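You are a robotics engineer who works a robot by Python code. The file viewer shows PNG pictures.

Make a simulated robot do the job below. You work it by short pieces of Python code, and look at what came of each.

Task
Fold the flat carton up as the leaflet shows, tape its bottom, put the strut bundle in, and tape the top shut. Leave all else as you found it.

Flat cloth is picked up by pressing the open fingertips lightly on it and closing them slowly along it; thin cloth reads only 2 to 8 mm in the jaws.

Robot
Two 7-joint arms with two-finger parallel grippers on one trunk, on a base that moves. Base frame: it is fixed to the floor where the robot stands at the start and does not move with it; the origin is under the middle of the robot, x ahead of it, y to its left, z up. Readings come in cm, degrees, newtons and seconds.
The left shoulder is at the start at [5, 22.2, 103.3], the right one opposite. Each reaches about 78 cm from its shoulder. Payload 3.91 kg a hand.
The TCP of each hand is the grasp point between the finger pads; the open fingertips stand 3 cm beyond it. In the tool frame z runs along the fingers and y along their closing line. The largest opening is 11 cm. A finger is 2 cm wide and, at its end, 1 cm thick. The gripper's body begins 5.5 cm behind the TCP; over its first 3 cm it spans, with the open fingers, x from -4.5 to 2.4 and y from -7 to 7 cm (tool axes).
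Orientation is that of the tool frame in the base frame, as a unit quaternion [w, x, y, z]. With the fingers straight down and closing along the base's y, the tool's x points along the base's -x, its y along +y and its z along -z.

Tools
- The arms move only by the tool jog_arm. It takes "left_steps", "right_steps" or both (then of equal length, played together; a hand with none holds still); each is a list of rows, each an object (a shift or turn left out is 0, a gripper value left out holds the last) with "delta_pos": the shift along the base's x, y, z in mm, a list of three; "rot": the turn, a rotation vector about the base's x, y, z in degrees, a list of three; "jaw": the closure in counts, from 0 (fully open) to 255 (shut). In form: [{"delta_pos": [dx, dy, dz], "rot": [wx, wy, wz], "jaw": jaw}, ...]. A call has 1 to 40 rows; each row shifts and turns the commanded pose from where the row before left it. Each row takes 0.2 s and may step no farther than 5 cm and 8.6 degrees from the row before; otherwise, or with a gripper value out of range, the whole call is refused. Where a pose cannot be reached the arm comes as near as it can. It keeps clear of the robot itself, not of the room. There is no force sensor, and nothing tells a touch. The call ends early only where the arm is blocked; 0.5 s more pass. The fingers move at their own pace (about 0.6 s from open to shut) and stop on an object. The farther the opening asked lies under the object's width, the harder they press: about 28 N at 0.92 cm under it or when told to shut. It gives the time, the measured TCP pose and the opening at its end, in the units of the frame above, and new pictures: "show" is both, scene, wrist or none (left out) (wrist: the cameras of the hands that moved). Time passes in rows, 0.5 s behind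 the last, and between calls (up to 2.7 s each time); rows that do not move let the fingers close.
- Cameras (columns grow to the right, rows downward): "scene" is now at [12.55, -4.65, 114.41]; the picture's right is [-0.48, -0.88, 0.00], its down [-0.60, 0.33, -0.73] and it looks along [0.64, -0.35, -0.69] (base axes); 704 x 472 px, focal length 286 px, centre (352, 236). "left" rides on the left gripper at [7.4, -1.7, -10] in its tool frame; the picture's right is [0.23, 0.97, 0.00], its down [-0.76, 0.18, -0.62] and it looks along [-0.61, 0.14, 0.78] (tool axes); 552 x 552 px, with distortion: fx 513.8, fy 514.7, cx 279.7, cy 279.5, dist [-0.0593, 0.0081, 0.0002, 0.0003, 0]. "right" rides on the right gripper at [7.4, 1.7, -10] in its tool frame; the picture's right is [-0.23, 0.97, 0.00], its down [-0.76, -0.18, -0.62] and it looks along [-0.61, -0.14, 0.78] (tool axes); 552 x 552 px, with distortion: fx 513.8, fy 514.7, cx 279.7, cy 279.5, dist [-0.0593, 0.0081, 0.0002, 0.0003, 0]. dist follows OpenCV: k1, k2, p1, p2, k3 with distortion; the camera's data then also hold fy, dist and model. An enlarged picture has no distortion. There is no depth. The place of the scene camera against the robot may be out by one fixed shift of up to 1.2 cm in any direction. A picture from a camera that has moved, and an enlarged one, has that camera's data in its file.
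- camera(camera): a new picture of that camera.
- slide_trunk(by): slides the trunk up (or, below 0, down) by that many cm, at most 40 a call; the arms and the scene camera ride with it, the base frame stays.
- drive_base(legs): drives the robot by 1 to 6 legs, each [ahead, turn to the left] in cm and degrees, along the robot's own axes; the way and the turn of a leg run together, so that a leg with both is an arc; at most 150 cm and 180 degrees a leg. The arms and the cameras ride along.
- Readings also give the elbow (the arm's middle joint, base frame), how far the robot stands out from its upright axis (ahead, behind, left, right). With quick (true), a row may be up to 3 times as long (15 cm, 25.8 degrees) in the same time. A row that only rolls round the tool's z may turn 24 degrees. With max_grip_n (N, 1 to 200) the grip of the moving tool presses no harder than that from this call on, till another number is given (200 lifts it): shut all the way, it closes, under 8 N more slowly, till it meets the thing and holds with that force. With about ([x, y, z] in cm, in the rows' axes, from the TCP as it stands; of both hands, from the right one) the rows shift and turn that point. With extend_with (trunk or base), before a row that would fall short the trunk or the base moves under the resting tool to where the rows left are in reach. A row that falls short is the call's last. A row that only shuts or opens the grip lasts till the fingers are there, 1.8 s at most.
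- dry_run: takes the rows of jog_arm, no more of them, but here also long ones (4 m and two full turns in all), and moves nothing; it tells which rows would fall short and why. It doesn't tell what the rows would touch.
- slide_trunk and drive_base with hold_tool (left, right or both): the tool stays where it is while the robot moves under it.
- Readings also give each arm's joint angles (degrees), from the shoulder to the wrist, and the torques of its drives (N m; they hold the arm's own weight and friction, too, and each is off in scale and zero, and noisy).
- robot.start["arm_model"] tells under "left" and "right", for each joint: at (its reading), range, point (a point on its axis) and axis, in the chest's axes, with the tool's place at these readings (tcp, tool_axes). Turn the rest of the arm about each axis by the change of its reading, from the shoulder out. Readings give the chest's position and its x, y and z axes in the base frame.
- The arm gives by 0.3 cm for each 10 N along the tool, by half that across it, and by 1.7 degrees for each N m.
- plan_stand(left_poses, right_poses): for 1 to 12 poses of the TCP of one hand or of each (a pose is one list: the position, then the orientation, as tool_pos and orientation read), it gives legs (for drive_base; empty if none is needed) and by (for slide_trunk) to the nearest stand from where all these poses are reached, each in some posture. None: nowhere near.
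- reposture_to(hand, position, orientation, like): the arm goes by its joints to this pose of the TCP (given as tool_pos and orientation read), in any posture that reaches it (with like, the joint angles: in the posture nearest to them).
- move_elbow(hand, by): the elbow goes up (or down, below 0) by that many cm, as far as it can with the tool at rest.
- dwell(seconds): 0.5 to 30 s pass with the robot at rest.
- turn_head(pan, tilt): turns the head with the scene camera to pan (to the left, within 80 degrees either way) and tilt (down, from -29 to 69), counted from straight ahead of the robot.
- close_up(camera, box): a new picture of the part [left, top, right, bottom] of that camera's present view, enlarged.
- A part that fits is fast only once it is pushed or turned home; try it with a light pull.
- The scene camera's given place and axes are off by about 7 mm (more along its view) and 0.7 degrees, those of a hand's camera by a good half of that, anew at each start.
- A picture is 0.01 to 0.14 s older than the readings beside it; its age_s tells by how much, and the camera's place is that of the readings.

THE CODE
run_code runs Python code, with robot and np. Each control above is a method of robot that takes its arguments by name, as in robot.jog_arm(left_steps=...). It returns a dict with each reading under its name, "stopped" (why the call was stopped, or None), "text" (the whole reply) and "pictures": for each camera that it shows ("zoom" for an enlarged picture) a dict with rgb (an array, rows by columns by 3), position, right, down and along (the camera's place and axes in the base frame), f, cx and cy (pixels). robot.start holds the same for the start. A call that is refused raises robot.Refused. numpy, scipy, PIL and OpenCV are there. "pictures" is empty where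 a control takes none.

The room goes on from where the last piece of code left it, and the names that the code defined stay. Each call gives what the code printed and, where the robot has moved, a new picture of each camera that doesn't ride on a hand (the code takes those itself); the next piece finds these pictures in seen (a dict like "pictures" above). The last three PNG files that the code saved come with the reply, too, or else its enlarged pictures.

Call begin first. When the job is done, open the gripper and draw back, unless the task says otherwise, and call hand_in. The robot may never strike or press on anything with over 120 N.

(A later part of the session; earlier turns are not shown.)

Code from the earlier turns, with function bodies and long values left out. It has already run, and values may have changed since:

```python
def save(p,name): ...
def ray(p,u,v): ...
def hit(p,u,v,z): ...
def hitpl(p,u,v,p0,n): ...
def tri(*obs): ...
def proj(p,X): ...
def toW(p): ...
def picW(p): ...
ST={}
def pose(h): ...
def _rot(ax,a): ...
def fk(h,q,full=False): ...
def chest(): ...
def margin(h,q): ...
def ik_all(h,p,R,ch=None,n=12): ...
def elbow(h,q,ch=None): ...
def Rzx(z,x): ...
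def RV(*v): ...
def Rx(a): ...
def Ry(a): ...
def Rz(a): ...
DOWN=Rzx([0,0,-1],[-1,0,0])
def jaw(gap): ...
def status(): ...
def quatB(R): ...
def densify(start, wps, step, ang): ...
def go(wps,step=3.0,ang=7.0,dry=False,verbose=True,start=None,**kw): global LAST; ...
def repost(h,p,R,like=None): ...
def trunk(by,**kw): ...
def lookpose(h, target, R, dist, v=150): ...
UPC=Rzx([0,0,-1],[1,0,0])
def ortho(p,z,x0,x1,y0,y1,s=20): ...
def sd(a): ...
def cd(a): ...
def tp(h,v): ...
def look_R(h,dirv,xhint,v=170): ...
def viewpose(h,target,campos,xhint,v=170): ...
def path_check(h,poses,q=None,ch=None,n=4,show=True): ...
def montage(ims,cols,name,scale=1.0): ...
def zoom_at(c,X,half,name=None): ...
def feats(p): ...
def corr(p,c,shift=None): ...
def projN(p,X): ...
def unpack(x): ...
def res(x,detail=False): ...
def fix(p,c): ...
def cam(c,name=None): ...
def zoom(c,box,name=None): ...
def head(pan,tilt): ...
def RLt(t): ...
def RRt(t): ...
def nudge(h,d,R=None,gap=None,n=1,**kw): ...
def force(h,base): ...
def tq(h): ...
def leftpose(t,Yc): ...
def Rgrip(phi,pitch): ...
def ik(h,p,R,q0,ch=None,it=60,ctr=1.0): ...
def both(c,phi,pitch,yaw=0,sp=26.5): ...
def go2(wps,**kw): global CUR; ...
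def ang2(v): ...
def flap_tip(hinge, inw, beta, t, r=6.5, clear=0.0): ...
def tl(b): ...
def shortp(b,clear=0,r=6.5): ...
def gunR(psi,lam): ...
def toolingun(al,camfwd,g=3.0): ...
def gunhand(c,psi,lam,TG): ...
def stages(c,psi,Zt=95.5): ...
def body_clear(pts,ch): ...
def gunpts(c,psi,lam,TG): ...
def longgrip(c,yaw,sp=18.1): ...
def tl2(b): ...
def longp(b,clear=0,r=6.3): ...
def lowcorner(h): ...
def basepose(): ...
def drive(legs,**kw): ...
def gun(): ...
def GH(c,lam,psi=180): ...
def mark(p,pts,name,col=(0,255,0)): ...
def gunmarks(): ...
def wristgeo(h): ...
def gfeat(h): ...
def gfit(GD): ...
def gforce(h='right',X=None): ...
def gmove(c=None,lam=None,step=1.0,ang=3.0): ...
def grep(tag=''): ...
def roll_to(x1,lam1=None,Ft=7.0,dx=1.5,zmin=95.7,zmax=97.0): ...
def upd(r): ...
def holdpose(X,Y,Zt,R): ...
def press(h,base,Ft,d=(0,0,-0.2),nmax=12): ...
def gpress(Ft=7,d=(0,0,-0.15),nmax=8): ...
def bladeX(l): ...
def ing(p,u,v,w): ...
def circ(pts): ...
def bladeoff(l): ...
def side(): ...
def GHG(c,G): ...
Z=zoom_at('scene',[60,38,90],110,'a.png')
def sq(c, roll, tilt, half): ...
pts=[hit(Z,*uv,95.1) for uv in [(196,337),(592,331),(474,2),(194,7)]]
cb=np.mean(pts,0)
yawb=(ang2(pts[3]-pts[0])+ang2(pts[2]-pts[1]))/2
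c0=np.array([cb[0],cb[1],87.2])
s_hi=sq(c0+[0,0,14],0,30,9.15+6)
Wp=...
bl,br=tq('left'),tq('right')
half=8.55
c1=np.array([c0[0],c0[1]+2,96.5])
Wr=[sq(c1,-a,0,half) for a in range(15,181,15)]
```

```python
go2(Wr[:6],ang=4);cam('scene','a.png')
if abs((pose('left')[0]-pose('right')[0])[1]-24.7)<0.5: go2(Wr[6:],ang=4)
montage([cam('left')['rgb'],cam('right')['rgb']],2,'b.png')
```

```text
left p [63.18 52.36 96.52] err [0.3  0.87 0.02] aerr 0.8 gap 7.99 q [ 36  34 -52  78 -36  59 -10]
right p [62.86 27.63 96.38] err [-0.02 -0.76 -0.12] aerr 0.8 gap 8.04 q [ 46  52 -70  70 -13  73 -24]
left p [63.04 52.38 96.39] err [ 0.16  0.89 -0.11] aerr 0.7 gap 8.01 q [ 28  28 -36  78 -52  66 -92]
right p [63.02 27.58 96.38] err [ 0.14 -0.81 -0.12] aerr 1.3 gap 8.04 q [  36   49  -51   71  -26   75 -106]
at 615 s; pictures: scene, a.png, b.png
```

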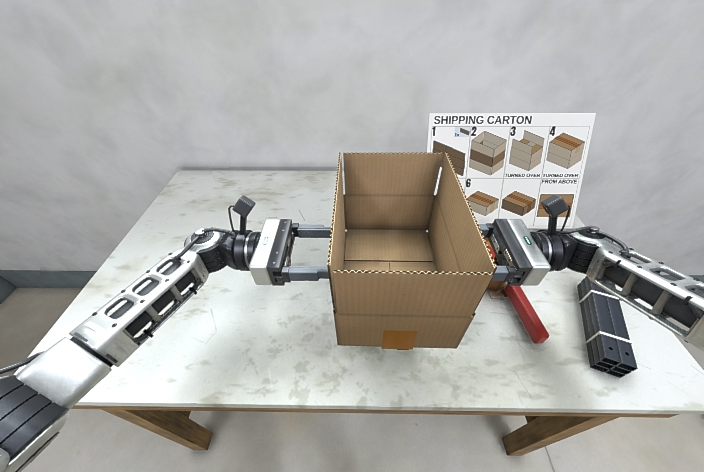

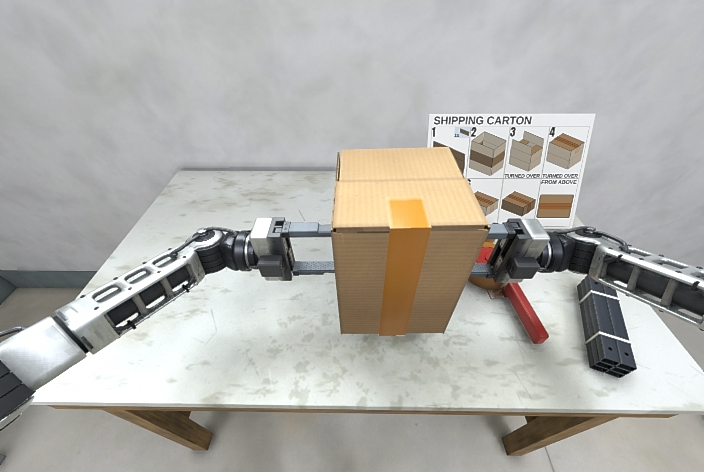

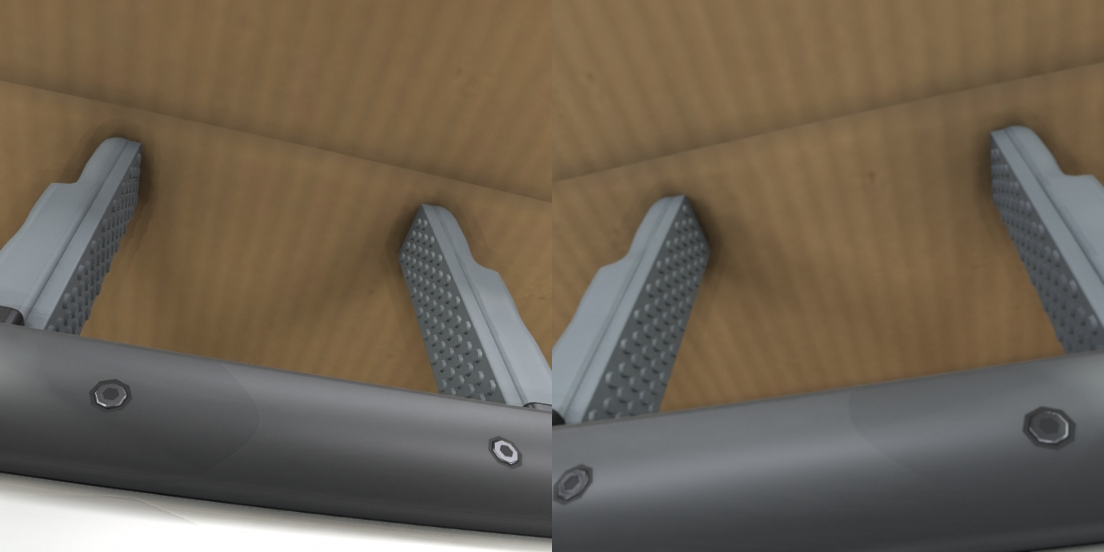

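```python
c2=np.array([62.5,40,90.0])
go2([sq(c1+(c2-c1)*k/5,-180,5*k,half-0.03*k) for k in range(1,6)],step=1,ang=3)
half-=0.15
go2(sq([62.5,40,85.2],-180,25,half),step=1)
bl,br=tq('left'),tq('right');z=85.2
for i in range(8):
    z-=0.25;go2(sq([62.5,40,z],-180,25,half),verbose=False);Fl,Fr=force('left',bl),force('right',br);print(z,Fl,Fr,pose('left')[0][2],pose('right')[0][2])
    if Fl[2]+Fr[2]>5: break
print(toW(ST['left_elbow']),toW(ST['right_elbow']))
```

```text
left p [62.55 52.6  91.  ] err [ 0.05  1.05 -0.27] aerr 0.8 gap 8.02 q [ 35  34 -49  83 -72  59 -76]
right p [62.86 27.5  91.13] err [ 0.36 -0.96 -0.14] aerr 1.1 gap 8.03 q [ 43  53 -62  78 -45  64 -96]
left p [62.62 52.53 86.33] err [ 0.12  0.99 -0.14] aerr 0.8 gap 8.02 q [ 32  30 -49  75 -71  59 -85]
right p [62.55 27.54 86.56] err [ 0.05 -0.91  0.09] aerr 1.0 gap 8.03 q [  40   48  -62   70  -45   64 -103]
84.95 [ 0.63 -0.91 -0.77] [ 0.15  0.17 -0.25] 85.96999999999998 86.23999999999998
84.7 [ 0.99  0.11 -1.15] [ 0.45 -0.98 -0.7 ] 85.90999999999998 85.98999999999998
84.45 [ 0.99 -0.47  1.94] [-0.01 -1.81 -0.36] 85.61999999999999 85.92999999999999
84.2 [-2.08  0.74  6.82] [ 0.14 -2.14  1.34] 85.80999999999999 85.58999999999999
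[ 37.73  82.65 100.2 ] [ 37.08   4.4  105.74]
at 621 s; pictures: scene
```

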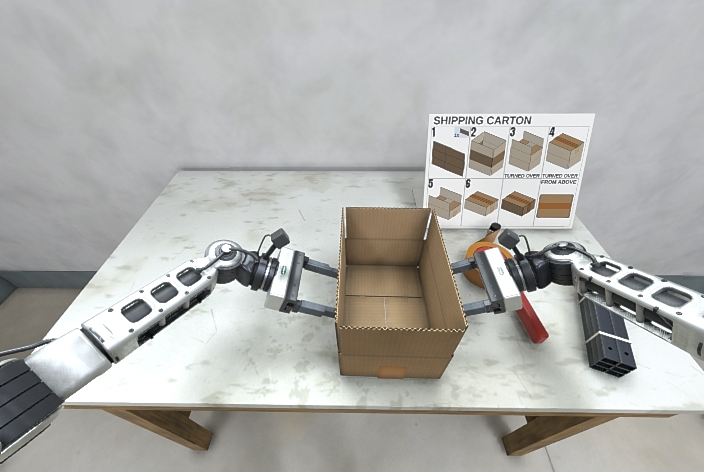

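```python
go2(sq([62.5,40,84.4],-180,25,9.6),step=0.4,verbose=False)
go2([sq([62.5,40,87],-180,28,12),sq([62.5,40,100],-180,35,15)],step=2,verbose=False)
Rb=Rz(-22.5)@Ry(-15)@UPC
Wp=[{'right':([60,10,104],Rz(30)@Ry(-30)@UPC,11)},{'right':([57,-2,97],Rb)}]
path_check('right',[pose('right')]+[w['right'][:2] for w in Wp])
r=go(Wp,dry=True)
if 'every row' in r['text']: go(Wp);B=cam('right','a.png')
Z=zoom_at('scene',[60,-4,80],70,'b.png')
```

```text
[ 62.55  21.91 101.71] [-0.    0.82 -0.57] [ 57.  66. -64.  88. -48.  72. -82.] err 0.0 elb [ 34.9   -1.39 115.34]
[ 60.  10. 104.] [ 0.43  0.25 -0.87] [ 62.  90. -65. 114. -88.  57.  -7.] err 0.0 elb [ 24.76  -4.83 122.  ]
[57. -2. 97.] [ 0.24 -0.1  -0.97] [  54.   90.  -67.  103. -103.   66.   39.] err 0.0 elb [ 24.68  -4.83 121.68]
every row is in reach
right p [56.79 -2.04 96.98] err [-0.21 -0.04 -0.02] aerr 0.4 gap 10.96 q [  52   90  -63  104 -102   67   39]
at 628 s; pictures: scene, a.png, b.png
```

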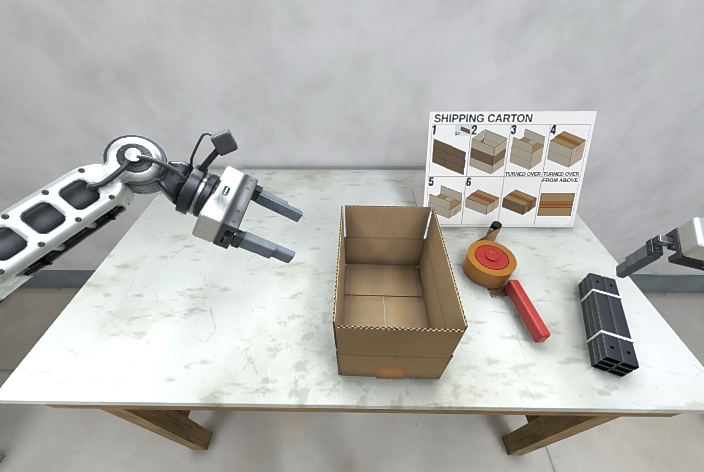

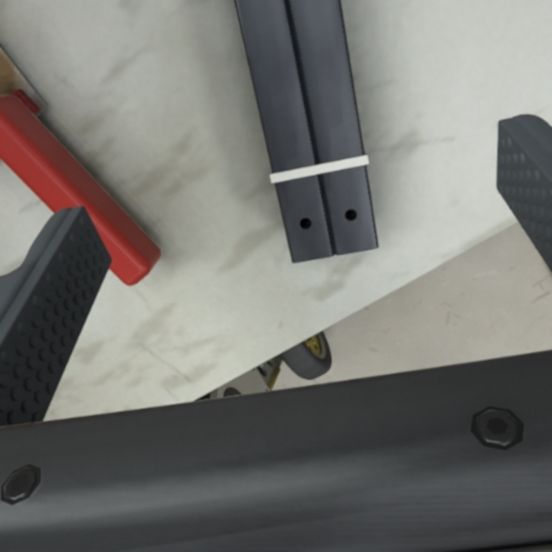

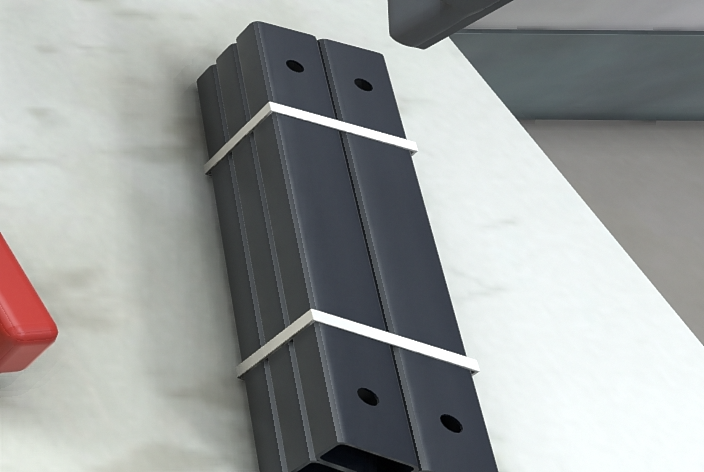

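```python
z3=fix(Z3b,'scene') if 'Z3b' in globals() else None
h1=tri((B,305,223),(Z,368,396));h2=tri((B,351,214),(Z,451,423));print(h1,h2)
zt=(h1[0][2]+h2[0][2])/2
h3,h4=hit(Z,295,66,zt),hit(Z,363,85,zt);print(h3,h4)
bc=(h1[0]+h2[0]+h3+h4)/4;bd=(h3+h4-h1[0]-h2[0]);byaw=ang2(bd);print(bc,byaw,np.linalg.norm(bd)/2)
print('near corners',hit(B,292,262,zt),hit(B,378,248,zt))
Rb=Rz(byaw)@UPC
Wp=[{'right':([bc[0],bc[1],92],Rb,8.5)},{'right':([bc[0],bc[1],87],Rb)}]
go(Wp);go(Wp[-1]);B=cam('right','a.png')
```

```text
(array([53.25,  0.24, 80.94]), [0.0, 0.0]) (array([52.31, -2.1 , 80.89]), [0.01, 0.01])
[67.65 -5.74 80.91] [66.68 -8.02 80.91]
[59.97 -3.9  80.91] -22.463661444760888 15.567089932021874
near corners [51.73  2.13 80.91] [49.83 -2.33 80.91]
right p [60.11 -3.92 87.17] err [ 0.14 -0.01  0.17] aerr 0.4 gap 8.49 q [ 54  71 -70  73 -97  72  24]
right p [59.94 -3.79 86.96] err [-0.03  0.12 -0.04] aerr 0.2 gap 8.49 q [ 53  71 -70  73 -97  72  24]
at 631 s; pictures: scene, a.png
```

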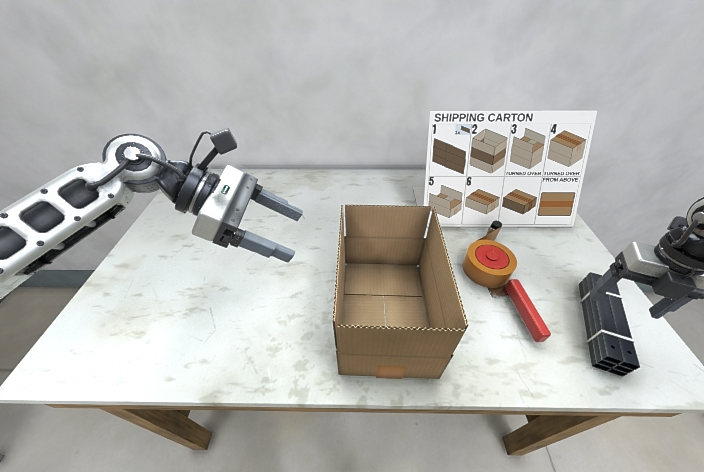

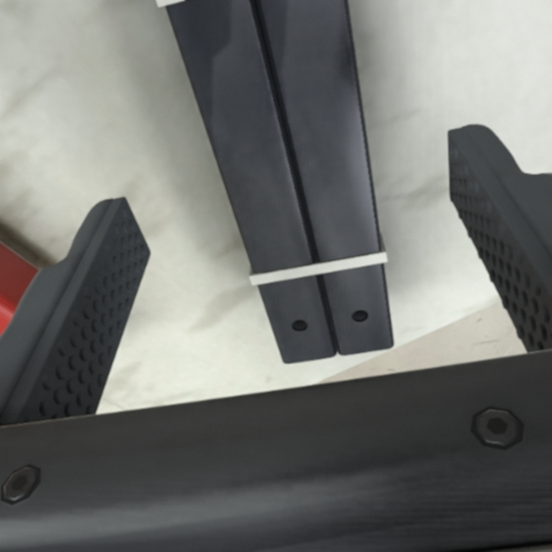

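```python
go({'right':([bc[0],bc[1],79.9],Rb)},step=1.5);go({'right':([bc[0],bc[1],79.8],Rb)})
br=tq('right')
for g in(6.5,5.2,0): nudge('right',[0,0,0],gap=g,n=2)
print(ST['right_finger_gap']);zg=pose('right')[0][2];B0=cam('right')
nudge('right',[0,0,4],n=8);print(force('right',br),ST['right_finger_gap'],pose('right')[0]);B1=cam('right')
montage([B0['rgb'],B1['rgb']],2,'a.png')
Z=zoom_at('scene',[62,40,88],120,'b.png')
```

```text
right p [60.01 -3.69 79.68] err [ 0.04  0.22 -0.22] aerr 0.3 gap 8.49 q [ 48  63 -72  62 -98  64  21]
right p [59.89 -3.86 79.97] err [-0.08  0.05  0.17] aerr 0.2 gap 8.49 q [ 48  64 -72  63 -97  64  20]
5.01
[-0.41 -0.11 -7.09] 5.01 [59.93 -4.11 83.95]
at 637 s; pictures: scene, a.png, b.png
```

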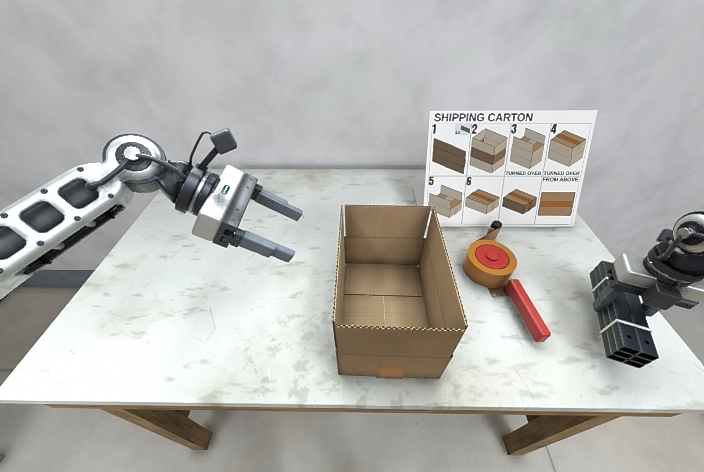

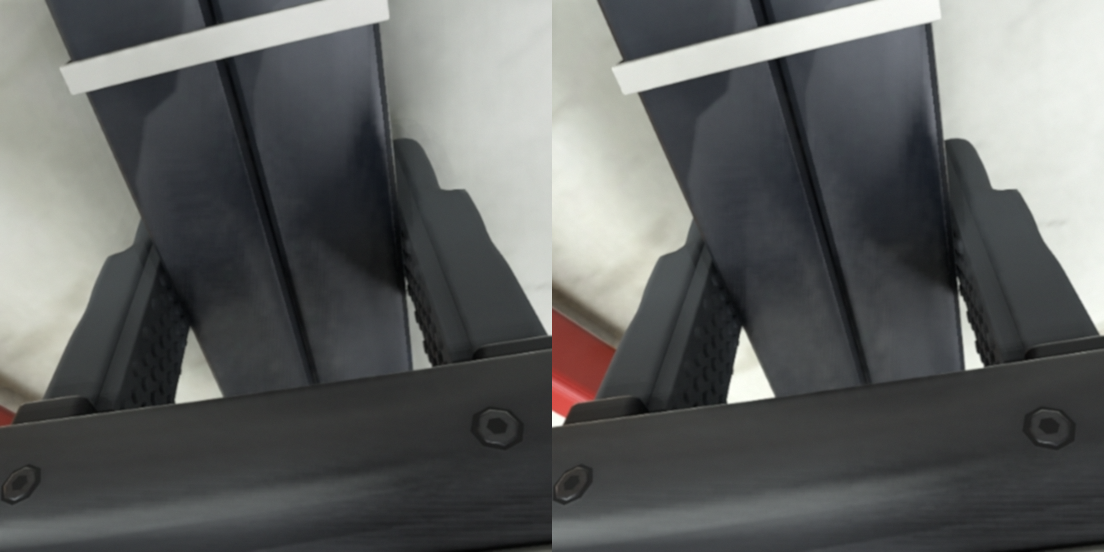

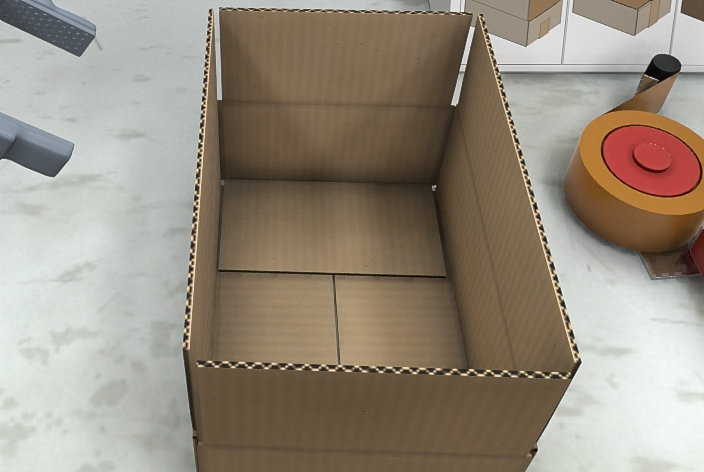

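```python
pts=[hit(Z,*uv,95.3) for uv in [(186,348),(578,362),(481,15),(211,9)]];print(pts)
print([hit(Z,*uv,94.9) for uv in [(198,363),(572,376),(473,14),(220,9)]])
cb=np.mean(pts,0);yawb=(ang2(pts[3]-pts[0])+ang2(pts[2]-pts[1]))/2;print(cb,yawb)
go({'left':([60,66,103],None)},verbose=False)
Rp=Rz(yawb)@UPC
Wp=[{'right':([60,0,102],Rb)},{'right':([cb[0],cb[1],102],Rp)}]
r=go(Wp+[{'right':([cb[0],cb[1],80.6],Rp)}],dry=True)
if 'every row' in r['text']: go(Wp,step=2);go(Wp[-1]);print(toW(ST['right_elbow']))
B=cam('right','a.png')
```

```text
[array([50.5 , 49.47, 95.3 ]), array([49.83, 31.21, 95.3 ]), array([75.13, 30.76, 95.3 ]), array([75.82, 49.08, 95.3 ])]
[array([49.95, 48.9 , 94.9 ]), array([49.34, 31.51, 94.9 ]), array([75.72, 31.12, 94.9 ]), array([76.31, 48.48, 94.9 ])]
[62.82 40.13 95.3 ] -0.9515876352860222
every row is in reach
right p [ 62.96  40.23 102.06] err [0.14 0.1  0.06] aerr 0.5 gap 5.01 q [  76   24  -73   94 -102  102   69]
right p [ 62.77  40.16 102.02] err [-0.05  0.03  0.02] aerr 0.2 gap 5.01 q [  76   24  -73   94 -102  102   68]
[ 49.93  14.66 115.59]
at 645 s; pictures: scene, a.png
```

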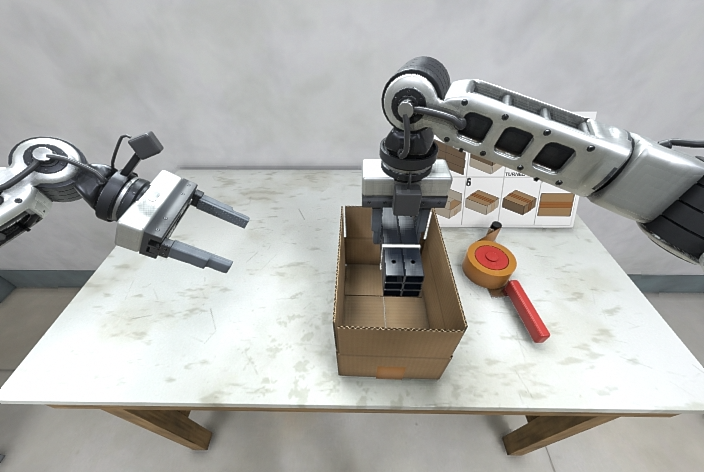

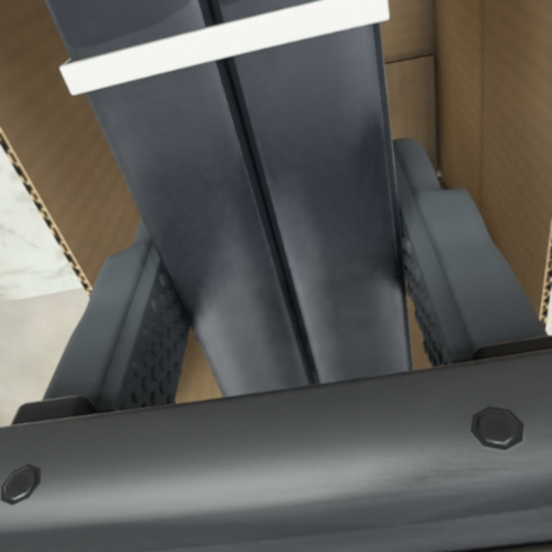

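```python
r=upd(robot.move_elbow(hand='right',by=14));print(toW(ST['right_elbow']))
for z in(95,88,83):
    br=tq('right');go({'right':([cb[0],cb[1],z],Rp)},step=1.2);print(toW(ST['right_elbow']),force('right',br))
go({'right':([cb[0],cb[1],81.6],Rp)},step=0.7);br=tq('right')
for i in range(9):
    nudge('right',[0,0,-0.2]);F=force('right',br);print(pose('right')[0],F)
    if F[2]>7: break
```

```text
[ 50.01  15.73 129.48]
right p [62.61 40.14 94.74] err [-0.21  0.01 -0.26] aerr 0.3 gap 5.01 q [ 101   20 -119   92  -80   64   69]
[ 50.86  16.92 125.92] [ 0.89 -0.34 -0.31]
right p [62.95 40.12 88.41] err [ 0.14 -0.01  0.41] aerr 0.3 gap 5.01 q [  94   16 -124   87  -83   57   69]
[ 51.71  18.15 122.45] [-0.02 -0.08  1.33]
right p [62.73 40.17 82.66] err [-0.08  0.04 -0.34] aerr 0.2 gap 5.01 q [  87   13 -126   80  -86   53   68]
[ 52.    19.93 118.95] [0.1  0.03 0.32]
right p [62.9  40.08 81.71] err [ 0.09 -0.05  0.11] aerr 0.2 gap 5.01 q [  86   13 -126   79  -87   53   67]
[62.91 40.   81.49] [-0.65 -0.09  1.66]
[62.97 39.99 81.42] [-0.66  0.11  1.74]
[62.95 40.07 81.05] [-0.73 -0.19  1.99]
[62.94 40.17 80.79] [ 0.08 -0.17  0.66]
[62.91 40.12 80.88] [-0.17  0.15  1.73]
[62.94 40.12 80.84] [ 0.73 -1.07  6.42]
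[62.93 40.15 80.84] [-0.36 -1.    9.63]
at 656 s; pictures: scene
```

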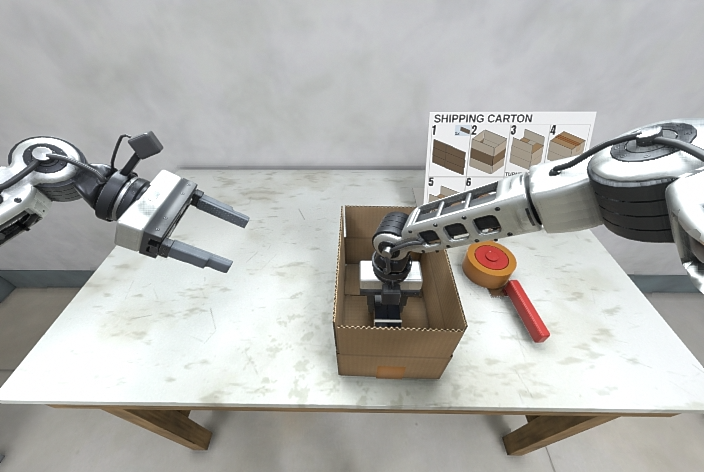

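```python
nudge('right',[0,0,0.15])
for g in(6,7): nudge('right',[0,0,0],gap=g,n=2)
nudge('right',[0,0,20],n=14)
go({'right':([60,16,106],None)})
Z=zoom_at('scene',[62,40,88],120,'b.png')
```

```text
right p [ 59.95  16.06 105.74] err [-0.05  0.06 -0.26] aerr 0.1 gap 7.0 q [ 120   62 -122  106  -78   82   40]
at 663 s; pictures: scene, b.png
```

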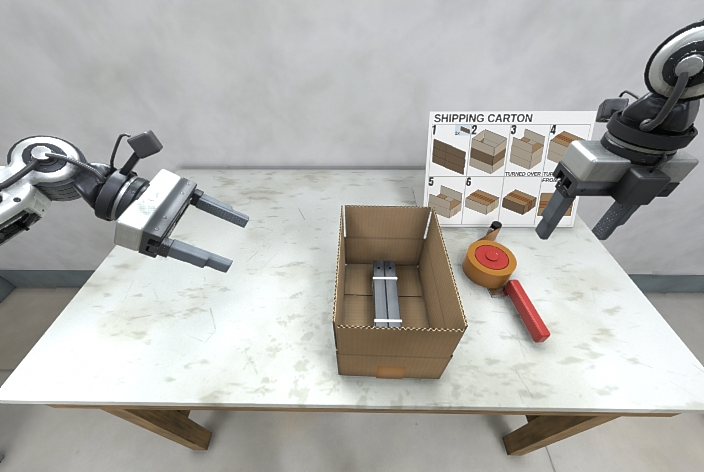

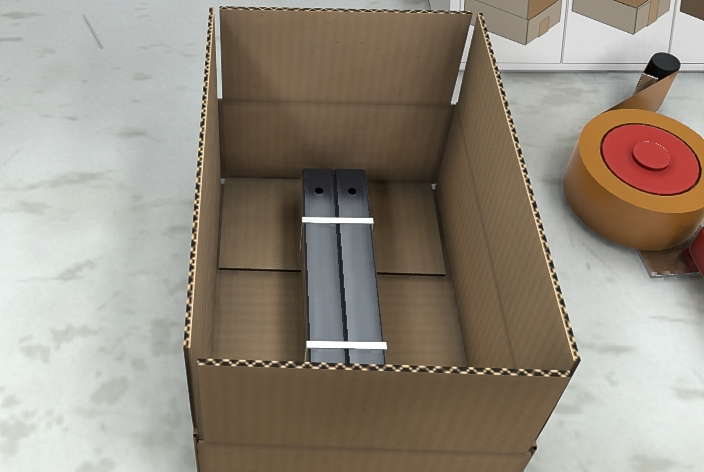

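```python
pts=[hit(Z,*uv,94.9) for uv in [(197,361),(571,374),(472,12),(220,8)]];print(pts)
print('far hinge',hitpl(Z,219,100,[76.1,0,0],[1,0,0]),hitpl(Z,455,104,[75.6,0,0],[1,0,0]))
ex=Rz(yawb)@np.array([1,0,0.]);ey=Rz(yawb)@np.array([0,1,0.])
HN=(pts[0]+pts[1])/2;HF=(pts[2]+pts[3])/2;HN[2]=HF[2]=86.1;print(HN,HF)
drive([[3,0]])
def shortq(b,clear=0,r=6.2):
    return {'left':flap_tip(HN,ex,b,float(np.interp(b,[0,90],[12,10])),r,clear),'right':flap_tip(HF,-ex,b,float(np.interp(b,[0,90],[3,5])),r,clear)}
s0=shortq(0,1.5)
for q in ik_all('left',*s0['left'],n=12)[:4]: print(np.round(q),path_check('left',[shortq(b)['left'] for b in(0,45,90,114)],q=q,show=False))
print(path_check('right',[pose('right'),(s0['right'][0]+[0,0,7],s0['right'][1])]+[shortq(b)['right'] for b in(0,45,90,114)]))
status()
```

```text
[array([49.95, 49.01, 94.9 ]), array([49.35, 31.55, 94.9 ]), array([75.81, 31.17, 94.9 ]), array([76.27, 48.53, 94.9 ])]
far hinge [76.1  48.82 85.99] [75.6  30.84 86.06]
[49.65 40.28 86.1 ] [76.04 39.85 86.1 ]
base [20.4 47.5  0. ] None
[  88.   -4. -104.  116.   72.  -84.  121.] (np.float64(4.283540618484875e-14), np.float64(20.484667264909646), array([  71.86,    1.78, -102.41,   95.59,   60.3 ,  -80.77,   98.23]))
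[  89.   -4. -105.  116. -108.   83.  -59.] (np.float64(2.396343235293836e-14), np.float64(20.231917409038736), array([  74.1 ,    1.24, -104.66,   95.58, -117.83,   78.67,  -80.61]))
[ 62.81  15.94 105.78] [-0. -0. -1.] [ 109.   64. -108.  106.  -82.   88.   41.] err 0.0 elb [ 39.56  -1.05 125.73]
[ 78.87  39.81 102.3 ] [-0.05  0.   -1.  ] [  95.    4. -104.   41.  -75.   87.   36.] err 0.0 elb [ 55.3   24.77 123.41]
[77.37 39.83 95.3 ] [-0.05  0.   -1.  ] [  87.    7. -101.   47.  -83.   82.   40.] err 0.0 elb [ 55.23  23.3  119.37]
[72.45 39.91 94.06] [-0.07  0.   -1.  ] [  87.   15. -102.   66.  -84.   79.   52.] err 0.0 elb [ 54.73  19.19 119.51]
[70.1  39.95 89.35] [-0.09  0.   -1.  ] [  81.   16. -101.   70.  -89.   77.   55.] err 0.0 elb [ 54.2  18.5 116.4]
[70.37 39.95 87.17] [-0.09  0.   -1.  ] [  77.   15. -100.   66.  -92.   76.   53.] err 0.0 elb [ 53.99  19.11 114.75]
(np.float64(6.343067816032248e-14), np.float64(27.23070985256727), array([  77.3 ,   15.23, -100.08,   66.29,  -91.97,   75.9 ,   53.07]))
left p [ 62.79  66.25 102.89] z [-0.   -0.82 -0.57] x [ 0.   -0.57  0.82] gap 7.95 q [ 41  60 -41 102 -62  71 -65] tq [ 6.81  4.47  3.86  1.79  0.65 -0.52  0.01]
right p [ 62.81  15.94 105.78] z [-0. -0. -1.] x [ 1.   -0.02 -0.  ] gap 7.0 q [ 120   62 -122  106  -78   82   40] tq [ 8.97 -2.97  5.74 -1.    0.   -0.08  0.06]
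t 664.7 chest [ 20.45  47.14 121.51] stopped None
at 665 s; pictures: scene
```

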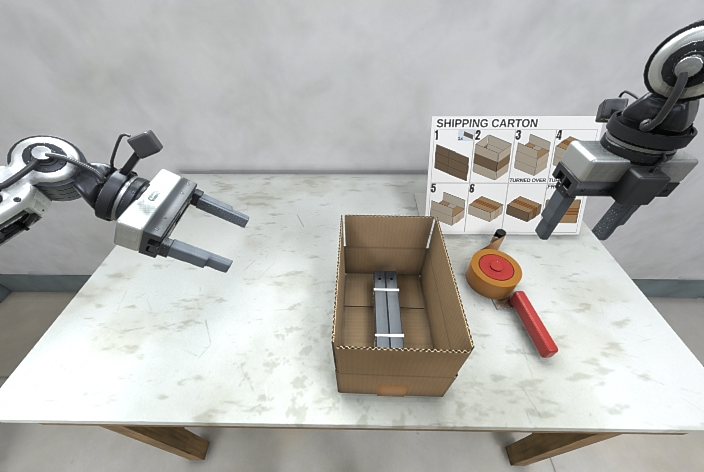

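```python
Wp=[{'left':([60,60,106],Rzx([0,0,-1],[0,-1,0]),6),'right':([70,25,106],None,6)},
    {'left':(s0['left'][0]+[3,8,9],Rz(25)@s0['left'][1]),'right':(s0['right'][0]+[0,0,8],s0['right'][1])},
    {'left':(s0['left'][0]+[0,0,6],s0['left'][1]),'right':(s0['right'][0]+[0,0,5],s0['right'][1])},s0]
path_check('left',[pose('left')]+[w['left'][:2] for w in Wp])
r=go(Wp,dry=True)
if 'every row' in r['text']:
    go(Wp[:3]);go(s0,step=1.5);go(s0);montage([cam('left')['rgb'],cam('right')['rgb']],2,'a.png')
```

```text
[ 62.79  66.25 102.89] [-0.   -0.82 -0.57] [ 44.  61. -46. 101. -60.  69. -66.] err 0.0 elb [ 37.12  94.83 111.35]
[ 60.  60. 106.] [-0.  0. -1.] [ 108.   38. -105.  112.  -78.   82.  -19.] err 0.0 elb [ 48.82  86.36 128.66]
[ 49.38  48.33 104.23] [ 0.19  0.08 -0.98] [ 113.   10. -105.  125.  -85.   78.  -44.] err 0.0 elb [ 52.82  72.94 132.63]
[ 46.38  40.33 101.23] [ 0.21 -0.   -0.98] [ 103.   -4. -101.  118.  -94.   79.  -59.] err 0.0 elb [ 54.27  65.48 127.81]
[46.38 40.33 95.23] [ 0.21 -0.   -0.98] [  89.   -4. -105.  116. -108.   83.  -59.] err 0.0 elb [ 54.93  65.49 120.7 ]
every row is in reach
left p [ 46.31  40.26 101.04] err [-0.06 -0.07 -0.19] aerr 0.3 gap 5.96 q [  90   -3  -94  118 -102   93  -61]
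right p [ 78.83  40.   100.38] err [-0.04  0.2   0.08] aerr 0.3 gap 5.98 q [  95    3 -113   40  -67   83   35]
left p [46.43 40.4  95.57] err [0.06 0.07 0.34] aerr 0.5 gap 5.96 q [  85   -3 -102  116 -111   88  -59]
right p [78.72 39.54 95.23] err [-0.14 -0.27 -0.07] aerr 0.3 gap 5.98 q [  90    2 -114   38  -69   78   34]
left p [46.27 40.24 95.19] err [-0.11 -0.09 -0.04] aerr 0.2 gap 5.96 q [  84   -3 -102  116 -111   88  -60]
right p [78.97 39.97 95.26] err [ 0.1   0.16 -0.04] aerr 0.2 gap 5.98 q [  90    2 -114   37  -69   78   34]
at 672 s; pictures: scene, a.png
```

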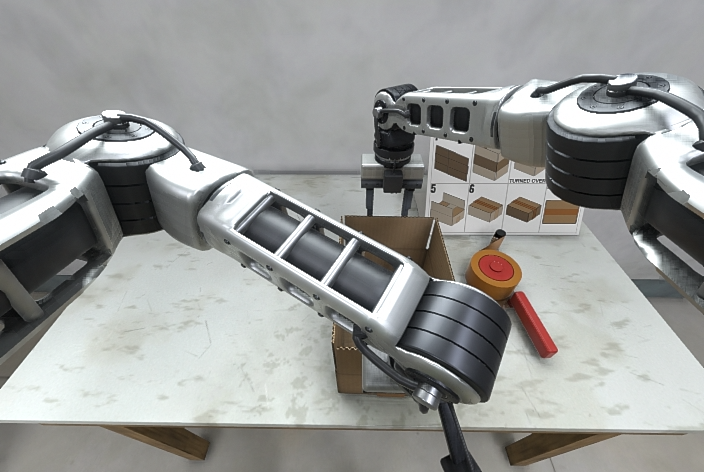

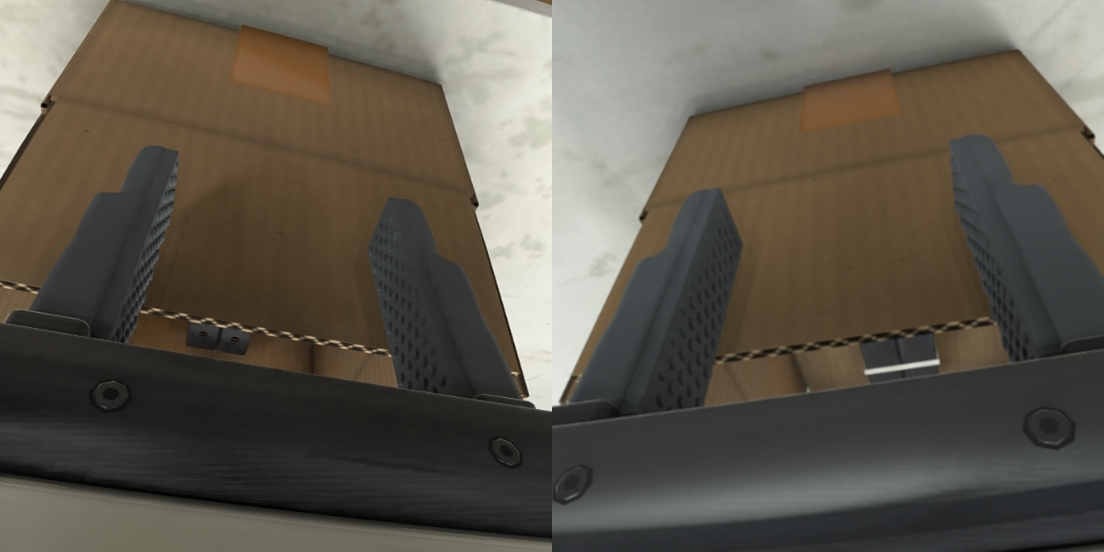

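```python
CUR=s0;bl,br=tq('left'),tq('right')
for b in (0,15,30,45,60,75,90,100,108,114):
    ok=go2(shortq(b),step=1,ang=3,verbose=False);Fl,Fr=force('left',bl),force('right',br);print(b,Fl,Fr)
    if not ok or max(np.linalg.norm(Fl),np.linalg.norm(Fr))>14: break
montage([cam('left')['rgb'],cam('right')['rgb']],2,'a.png')
```

```text
0 [-0.41  0.93 -0.47] [ 0.68 -0.1  -0.83]
15 [-3.22 -0.12 -0.8 ] [ 3.19 -0.18 -0.82]
30 [-3.8   0.17  2.29] [ 4.4  -0.24  0.96]
45 [-2.47 -2.05 -0.45] [3.43 0.17 0.94]
60 [-3.15 -1.26 -0.24] [3.34 0.63 1.71]
75 [-2.59 -1.18  0.88] [ 0.36 -0.45  3.42]
90 [-0.98 -2.71  1.02] [0.02 0.74 3.42]
100 [-1.85  0.56  3.55] [-0.16  0.52  3.94]
108 [-1.19  1.21  3.26] [ 0.55 -0.52  4.08]
114 [-0.44 -0.18  1.88] [-1.26 -0.62  5.2 ]
at 679 s; pictures: scene, a.png
```

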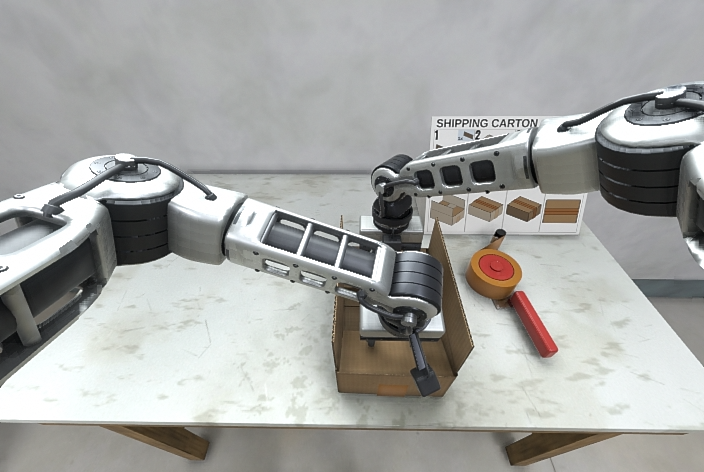

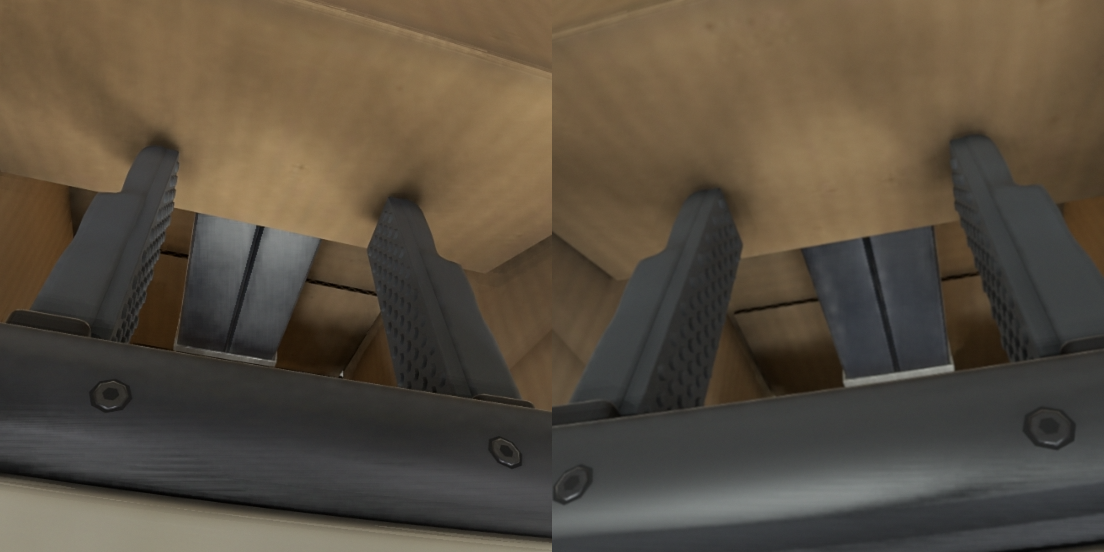

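```python
go2(shortq(118),step=1,verbose=False);print(force('left',bl),force('right',br))
go2([shortq(b) for b in(105,90,75,60,50)],step=1.2,verbose=False)
go({'left':(pose('left')[0]+[0,0,10],None),'right':(pose('right')[0]+[0,0,10],None)},verbose=False)
Wp=[{'left':([58,58,104],Rz(-45)@DOWN),'right':([66,22,104],Rz(-45)@UPC)},{'left':([62,60,102],RLt(10)),'right':([62,18,102],RRt(20))}]
path_check('left',[pose('left')]+[w['left'][:2] for w in Wp]);path_check('right',[pose('right')]+[w['right'][:2] for w in Wp])
r=go(Wp,dry=True)
```

```text
[ 0.08 -0.14  2.86] [-0.85 -0.67  4.36]
[ 53.58  40.41 103.5 ] [ 0.19 -0.   -0.98] [ 105.    1. -101.  108.  -89.   79.  -76.] err 0.0 elb [ 54.41  68.23 128.67]
[ 58.  58. 104.] [ 0.  0. -1.] [ 104.   36. -103.  116.  -81.   81. -147.] err 0.0 elb [ 49.95  85.4  127.21]
[ 62.  60. 102.] [ 0.   -0.17 -0.98] [  83.   44.  -83.  110.  -90.   85. -172.] err 11.1 elb [ 48.16  88.56 118.87]
[ 72.16  40.01 104.09] [-0.07  0.01 -1.  ] [ 102.   16. -107.   71.  -71.   83.   53.] err 0.0 elb [ 54.3   18.62 126.93]
[ 66.  22. 104.] [-0.  0. -1.] [ 105.   52. -106.  101.  -82.   84.   92.] err 0.0 elb [ 44.89   2.51 125.84]
[ 62.  18. 102.] [ 0.    0.34 -0.94] [ 92.  72. -96. 105. -73.  76. 121.] err 0.0 elb [ 36.94  -2.73 121.63]
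left hand would fall short: row 12, 13, 14, 15 (row 12: joint 7 at its end (1 is at the shoulder); short by 0.6 cm and 6.0 degrees; another posture of the arm reaches the last pose; with extend_with the robot looks for a place from which the rows are in reach)
at 684 s; pictures: scene
```

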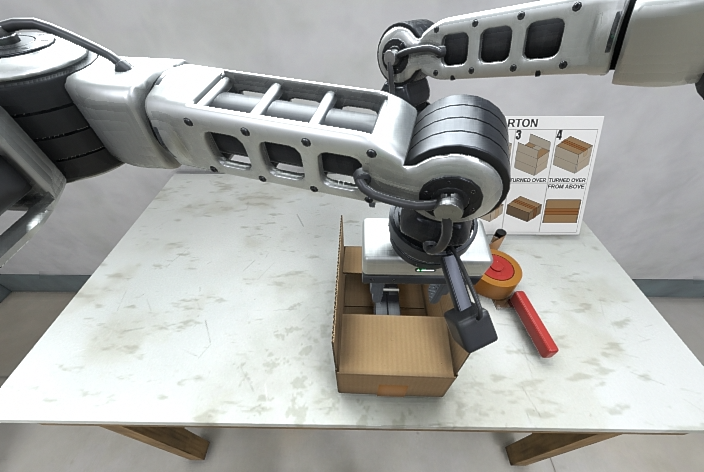

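```python
go({'left':([58,62,108],Rz(-20)@DOWN),'right':([66,20,104],Rz(-45)@UPC)})
go({'right':([62,18,102],RRt(25))},verbose=False)
repost('left',[62,64,108],RLt(10),like=[90,50,-85,105,95,-85,-30])
Z=zoom_at('scene',[62,40,88],120,'b.png')
```

```text
left p [ 57.99  61.66 107.72] err [-0.01 -0.34 -0.28] aerr 0.3 gap 5.96 q [  95   44  -85  118  -83   96 -126]
right p [ 65.9   19.91 103.7 ] err [-0.1  -0.09 -0.3 ] aerr 0.4 gap 5.98 q [ 116   52 -123  100  -76   76   87]
left [ 61.96  63.87 108.05] [ 90  50 -80 110  98 -90 -30] None
at 693 s; pictures: scene, b.png
```

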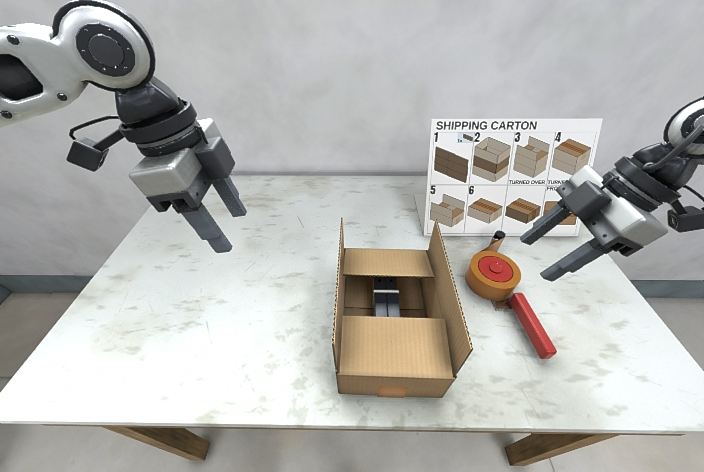

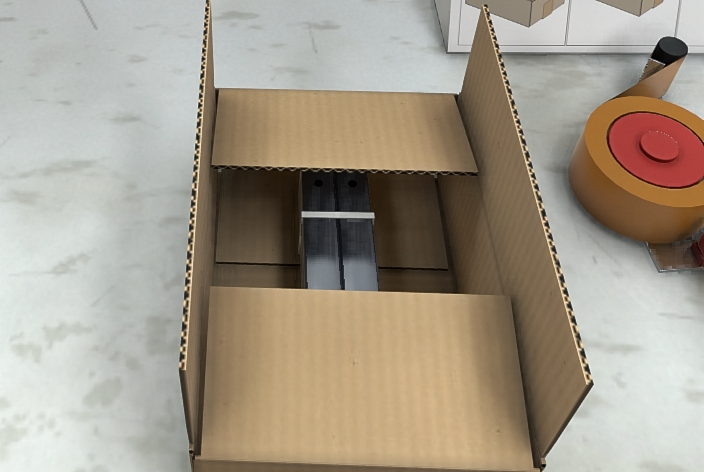

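```python
pts=[hit(Z,*uv,95.3) for uv in [(182,367),(590,382),(485,6),(208,0)]];print(pts)
print(hitpl(Z,212,167,[0,48.6,0],[0,1,0]),hitpl(Z,477,174,[0,31.2,0],[0,1,0]),hitpl(Z,511,296,[0,31.5,0],[0,1,0]))
yawb=-0.95;cb=np.array([62.85,(pts[0][1]+pts[1][1])/2-0.2,86.25]);print(cb)
HL=cb+ey*9.1;HR=cb-ey*9.1
def longL(b,clear=0,r=7.5): return flap_tip(HL,-ey,b,tl2(b),r,clear)
def longR(b,clear=0,r=7.5): return flap_tip(HR,ey,b,tl2(b),r,clear)
Rh=Rz(yawb)@RLt(0);ph_=cb+ey*4.3
go([{'left':([ph_[0],ph_[1]+6,106],Rh,10.5)},{'left':([ph_[0],ph_[1],100],Rh),'right':(*longR(0,1.5),8)}],verbose=False)
go({'left':([ph_[0],ph_[1],93],Rh),'right':longR(0,1.5)},step=1.5);bl=tq('left')
go({'left':([ph_[0],ph_[1],88.6],Rh)},step=0.7);print(force('left',bl))
montage([cam('left')['rgb'],cam('right')['rgb']],2,'a.png')
```

```text
[array([50.57, 49.47, 95.3 ]), array([49.93, 31.16, 95.3 ]), array([75.09, 30.79, 95.3 ]), array([75.71, 49.07, 95.3 ])]
[64.61 48.6  91.69] [67.5  31.2  87.14] [57.72 31.5  88.79]
[62.85 40.12 86.25]
left p [62.94 44.33 92.96] err [ 0.02 -0.09 -0.04] aerr 0.2 gap 10.46 q [ 80   8 -96  84  80 -81 -13]
right p [62.71 26.51 95.83] err [ 0.08 -0.02 -0.04] aerr 0.1 gap 7.97 q [  92   64 -118  100  -43   46   97]
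left p [62.87 44.39 88.71] err [-0.05 -0.03  0.11] aerr 0.4 gap 10.45 q [ 76   7 -98  81  77 -78 -14]
[ 1.06 -2.22  4.02]
at 699 s; pictures: scene, a.png
```

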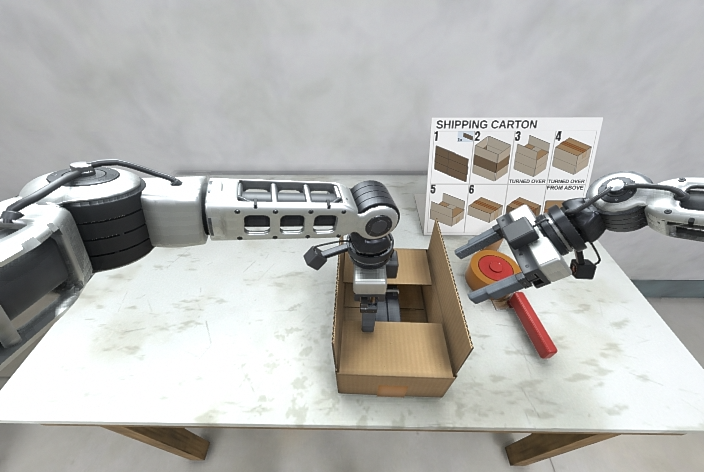

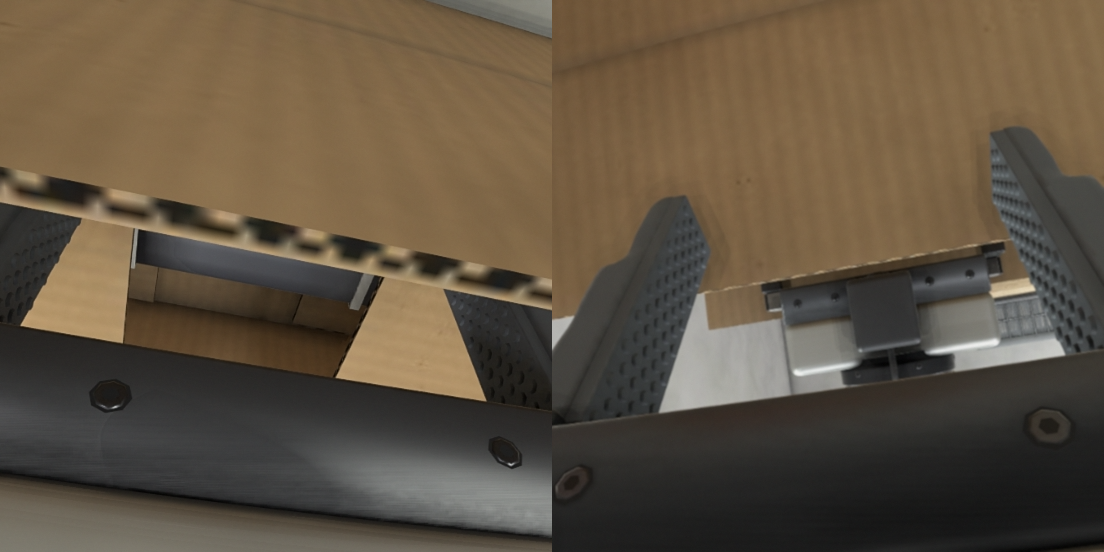

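```python
br=tq('right');prev=longR(0,1.5)
def rr(b): return float(np.interp(b,[0,45,90],[7.5,7.3,6.3]))
for b in (0,15,30,45,60,70,80,86,90):
    nx=longR(b,0,rr(b));ok=go({'right':nx},start={'right':prev},step=1,ang=3,verbose=False);prev=nx;Fr=force('right',br);print(b,Fr,force('left',bl))
    if not ok or np.linalg.norm(Fr)>14: break
prevR=prev
Z=zoom_at('scene',[62,40,88],120,'b.png')
```

```text
0 [-0.16  0.02 -0.18] [ 1.56 -2.34  2.58]
15 [-0.38 -4.05  1.16] [ 1.28 -1.45  2.43]
30 [-2.24 -4.53  2.26] [ 1.32 -0.09  2.72]
45 [-3.45 -4.29  4.18] [1.26 0.94 3.63]
60 [-3.23  0.73  9.57] [ 1.79 -0.42  2.95]
70 [-3.11  2.23  8.36] [ 1.56 -0.77  3.11]
80 [-3.42  2.4   9.15] [ 1.57 -0.84  2.69]
86 [-3.45  3.33  7.84] [ 1.21 -1.07  2.46]
90 [-3.34  3.53  7.99] [ 1.2  -1.77  2.75]
at 706 s; pictures: scene, b.png
```

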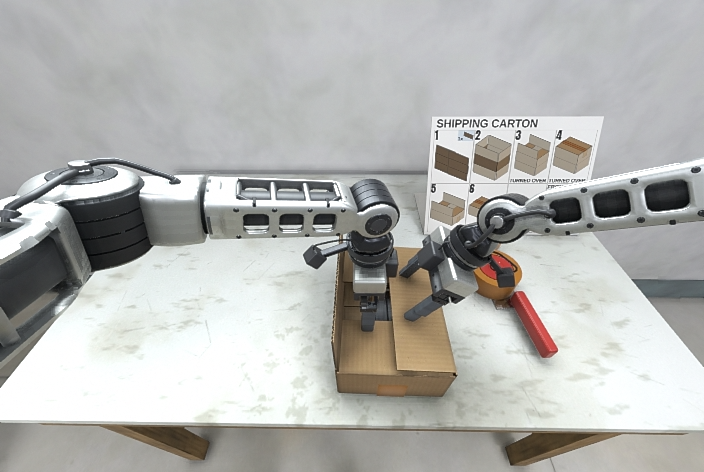

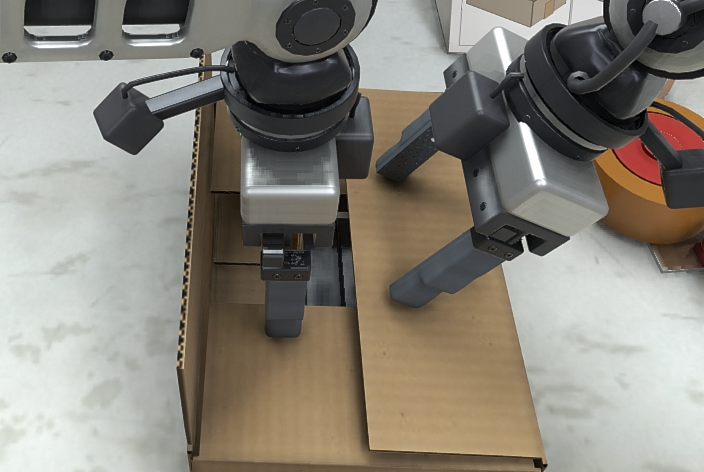

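```python
nudge('left',[0,0,11],n=9)
go([{'left':([62.8,55,101],Rz(yawb)@RLt(25),8)},{'left':(longL(0,2.5))}],verbose=False);go({'left':longL(0,1.5)});bl=tq('left');prev=longL(0,1.5)
for b in (0,15,30,45,60,70,80,86,90):
    nx=longL(b,0,rr(b));ok=go({'left':nx},start={'left':prev},step=1,ang=3,verbose=False);prev=nx;Fl=force('left',bl);print(b,Fl,force('right',br))
    if not ok or np.linalg.norm(Fl)>15: break
CUR={'left':prev,'right':prevR}
for b in (92,94,96):
    go2({'left':longL(b,0,6.3),'right':longR(b,0,6.3)},verbose=False);print(b,force('left',bl),force('right',br),lowcorner('left'),lowcorner('right'))
Zc=zoom_at('scene',[62,40,86],120,'b.png')
```

```text
left p [63.02 53.7  95.84] err [-0.05 -0.01 -0.03] aerr 0.3 gap 7.95 q [ 62  46 -77 103 101 -52 -48]
0 [-0.4   2.01  0.87] [-2.34  2.02  4.58]
15 [-0.54  7.09  1.55] [-2.34  0.57  4.09]
30 [-1.67  8.63  2.03] [-2.32 -0.25  3.91]
45 [-2.31  8.59  3.03] [-2.28 -0.28  3.83]
60 [0.58 2.29 5.28] [-2.21  0.37  3.49]
70 [-0.56 -2.64  5.81] [-1.94  0.41  3.9 ]
80 [ 0.05 -5.08  4.73] [-1.75  0.72  3.34]
86 [ 0.9  -3.67  4.19] [-2.89  0.37  4.34]
90 [ 1.35 -5.14  4.62] [-2.24  0.7   3.95]
92 [ 0.59 -5.63  4.4 ] [-2.36 -0.2   5.07] [62.49 43.37 86.52] [62.84 36.27 86.45]
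94 [-1.38 -4.87  7.01] [-2.35 -1.17  7.47] [62.5  43.38 86.49] [62.83 36.27 86.42]
96 [-0.11 -5.11  8.35] [-3.76 -2.12 10.9 ] [62.5  43.37 86.48] [62.83 36.27 86.41]
at 719 s; pictures: scene, b.png
```

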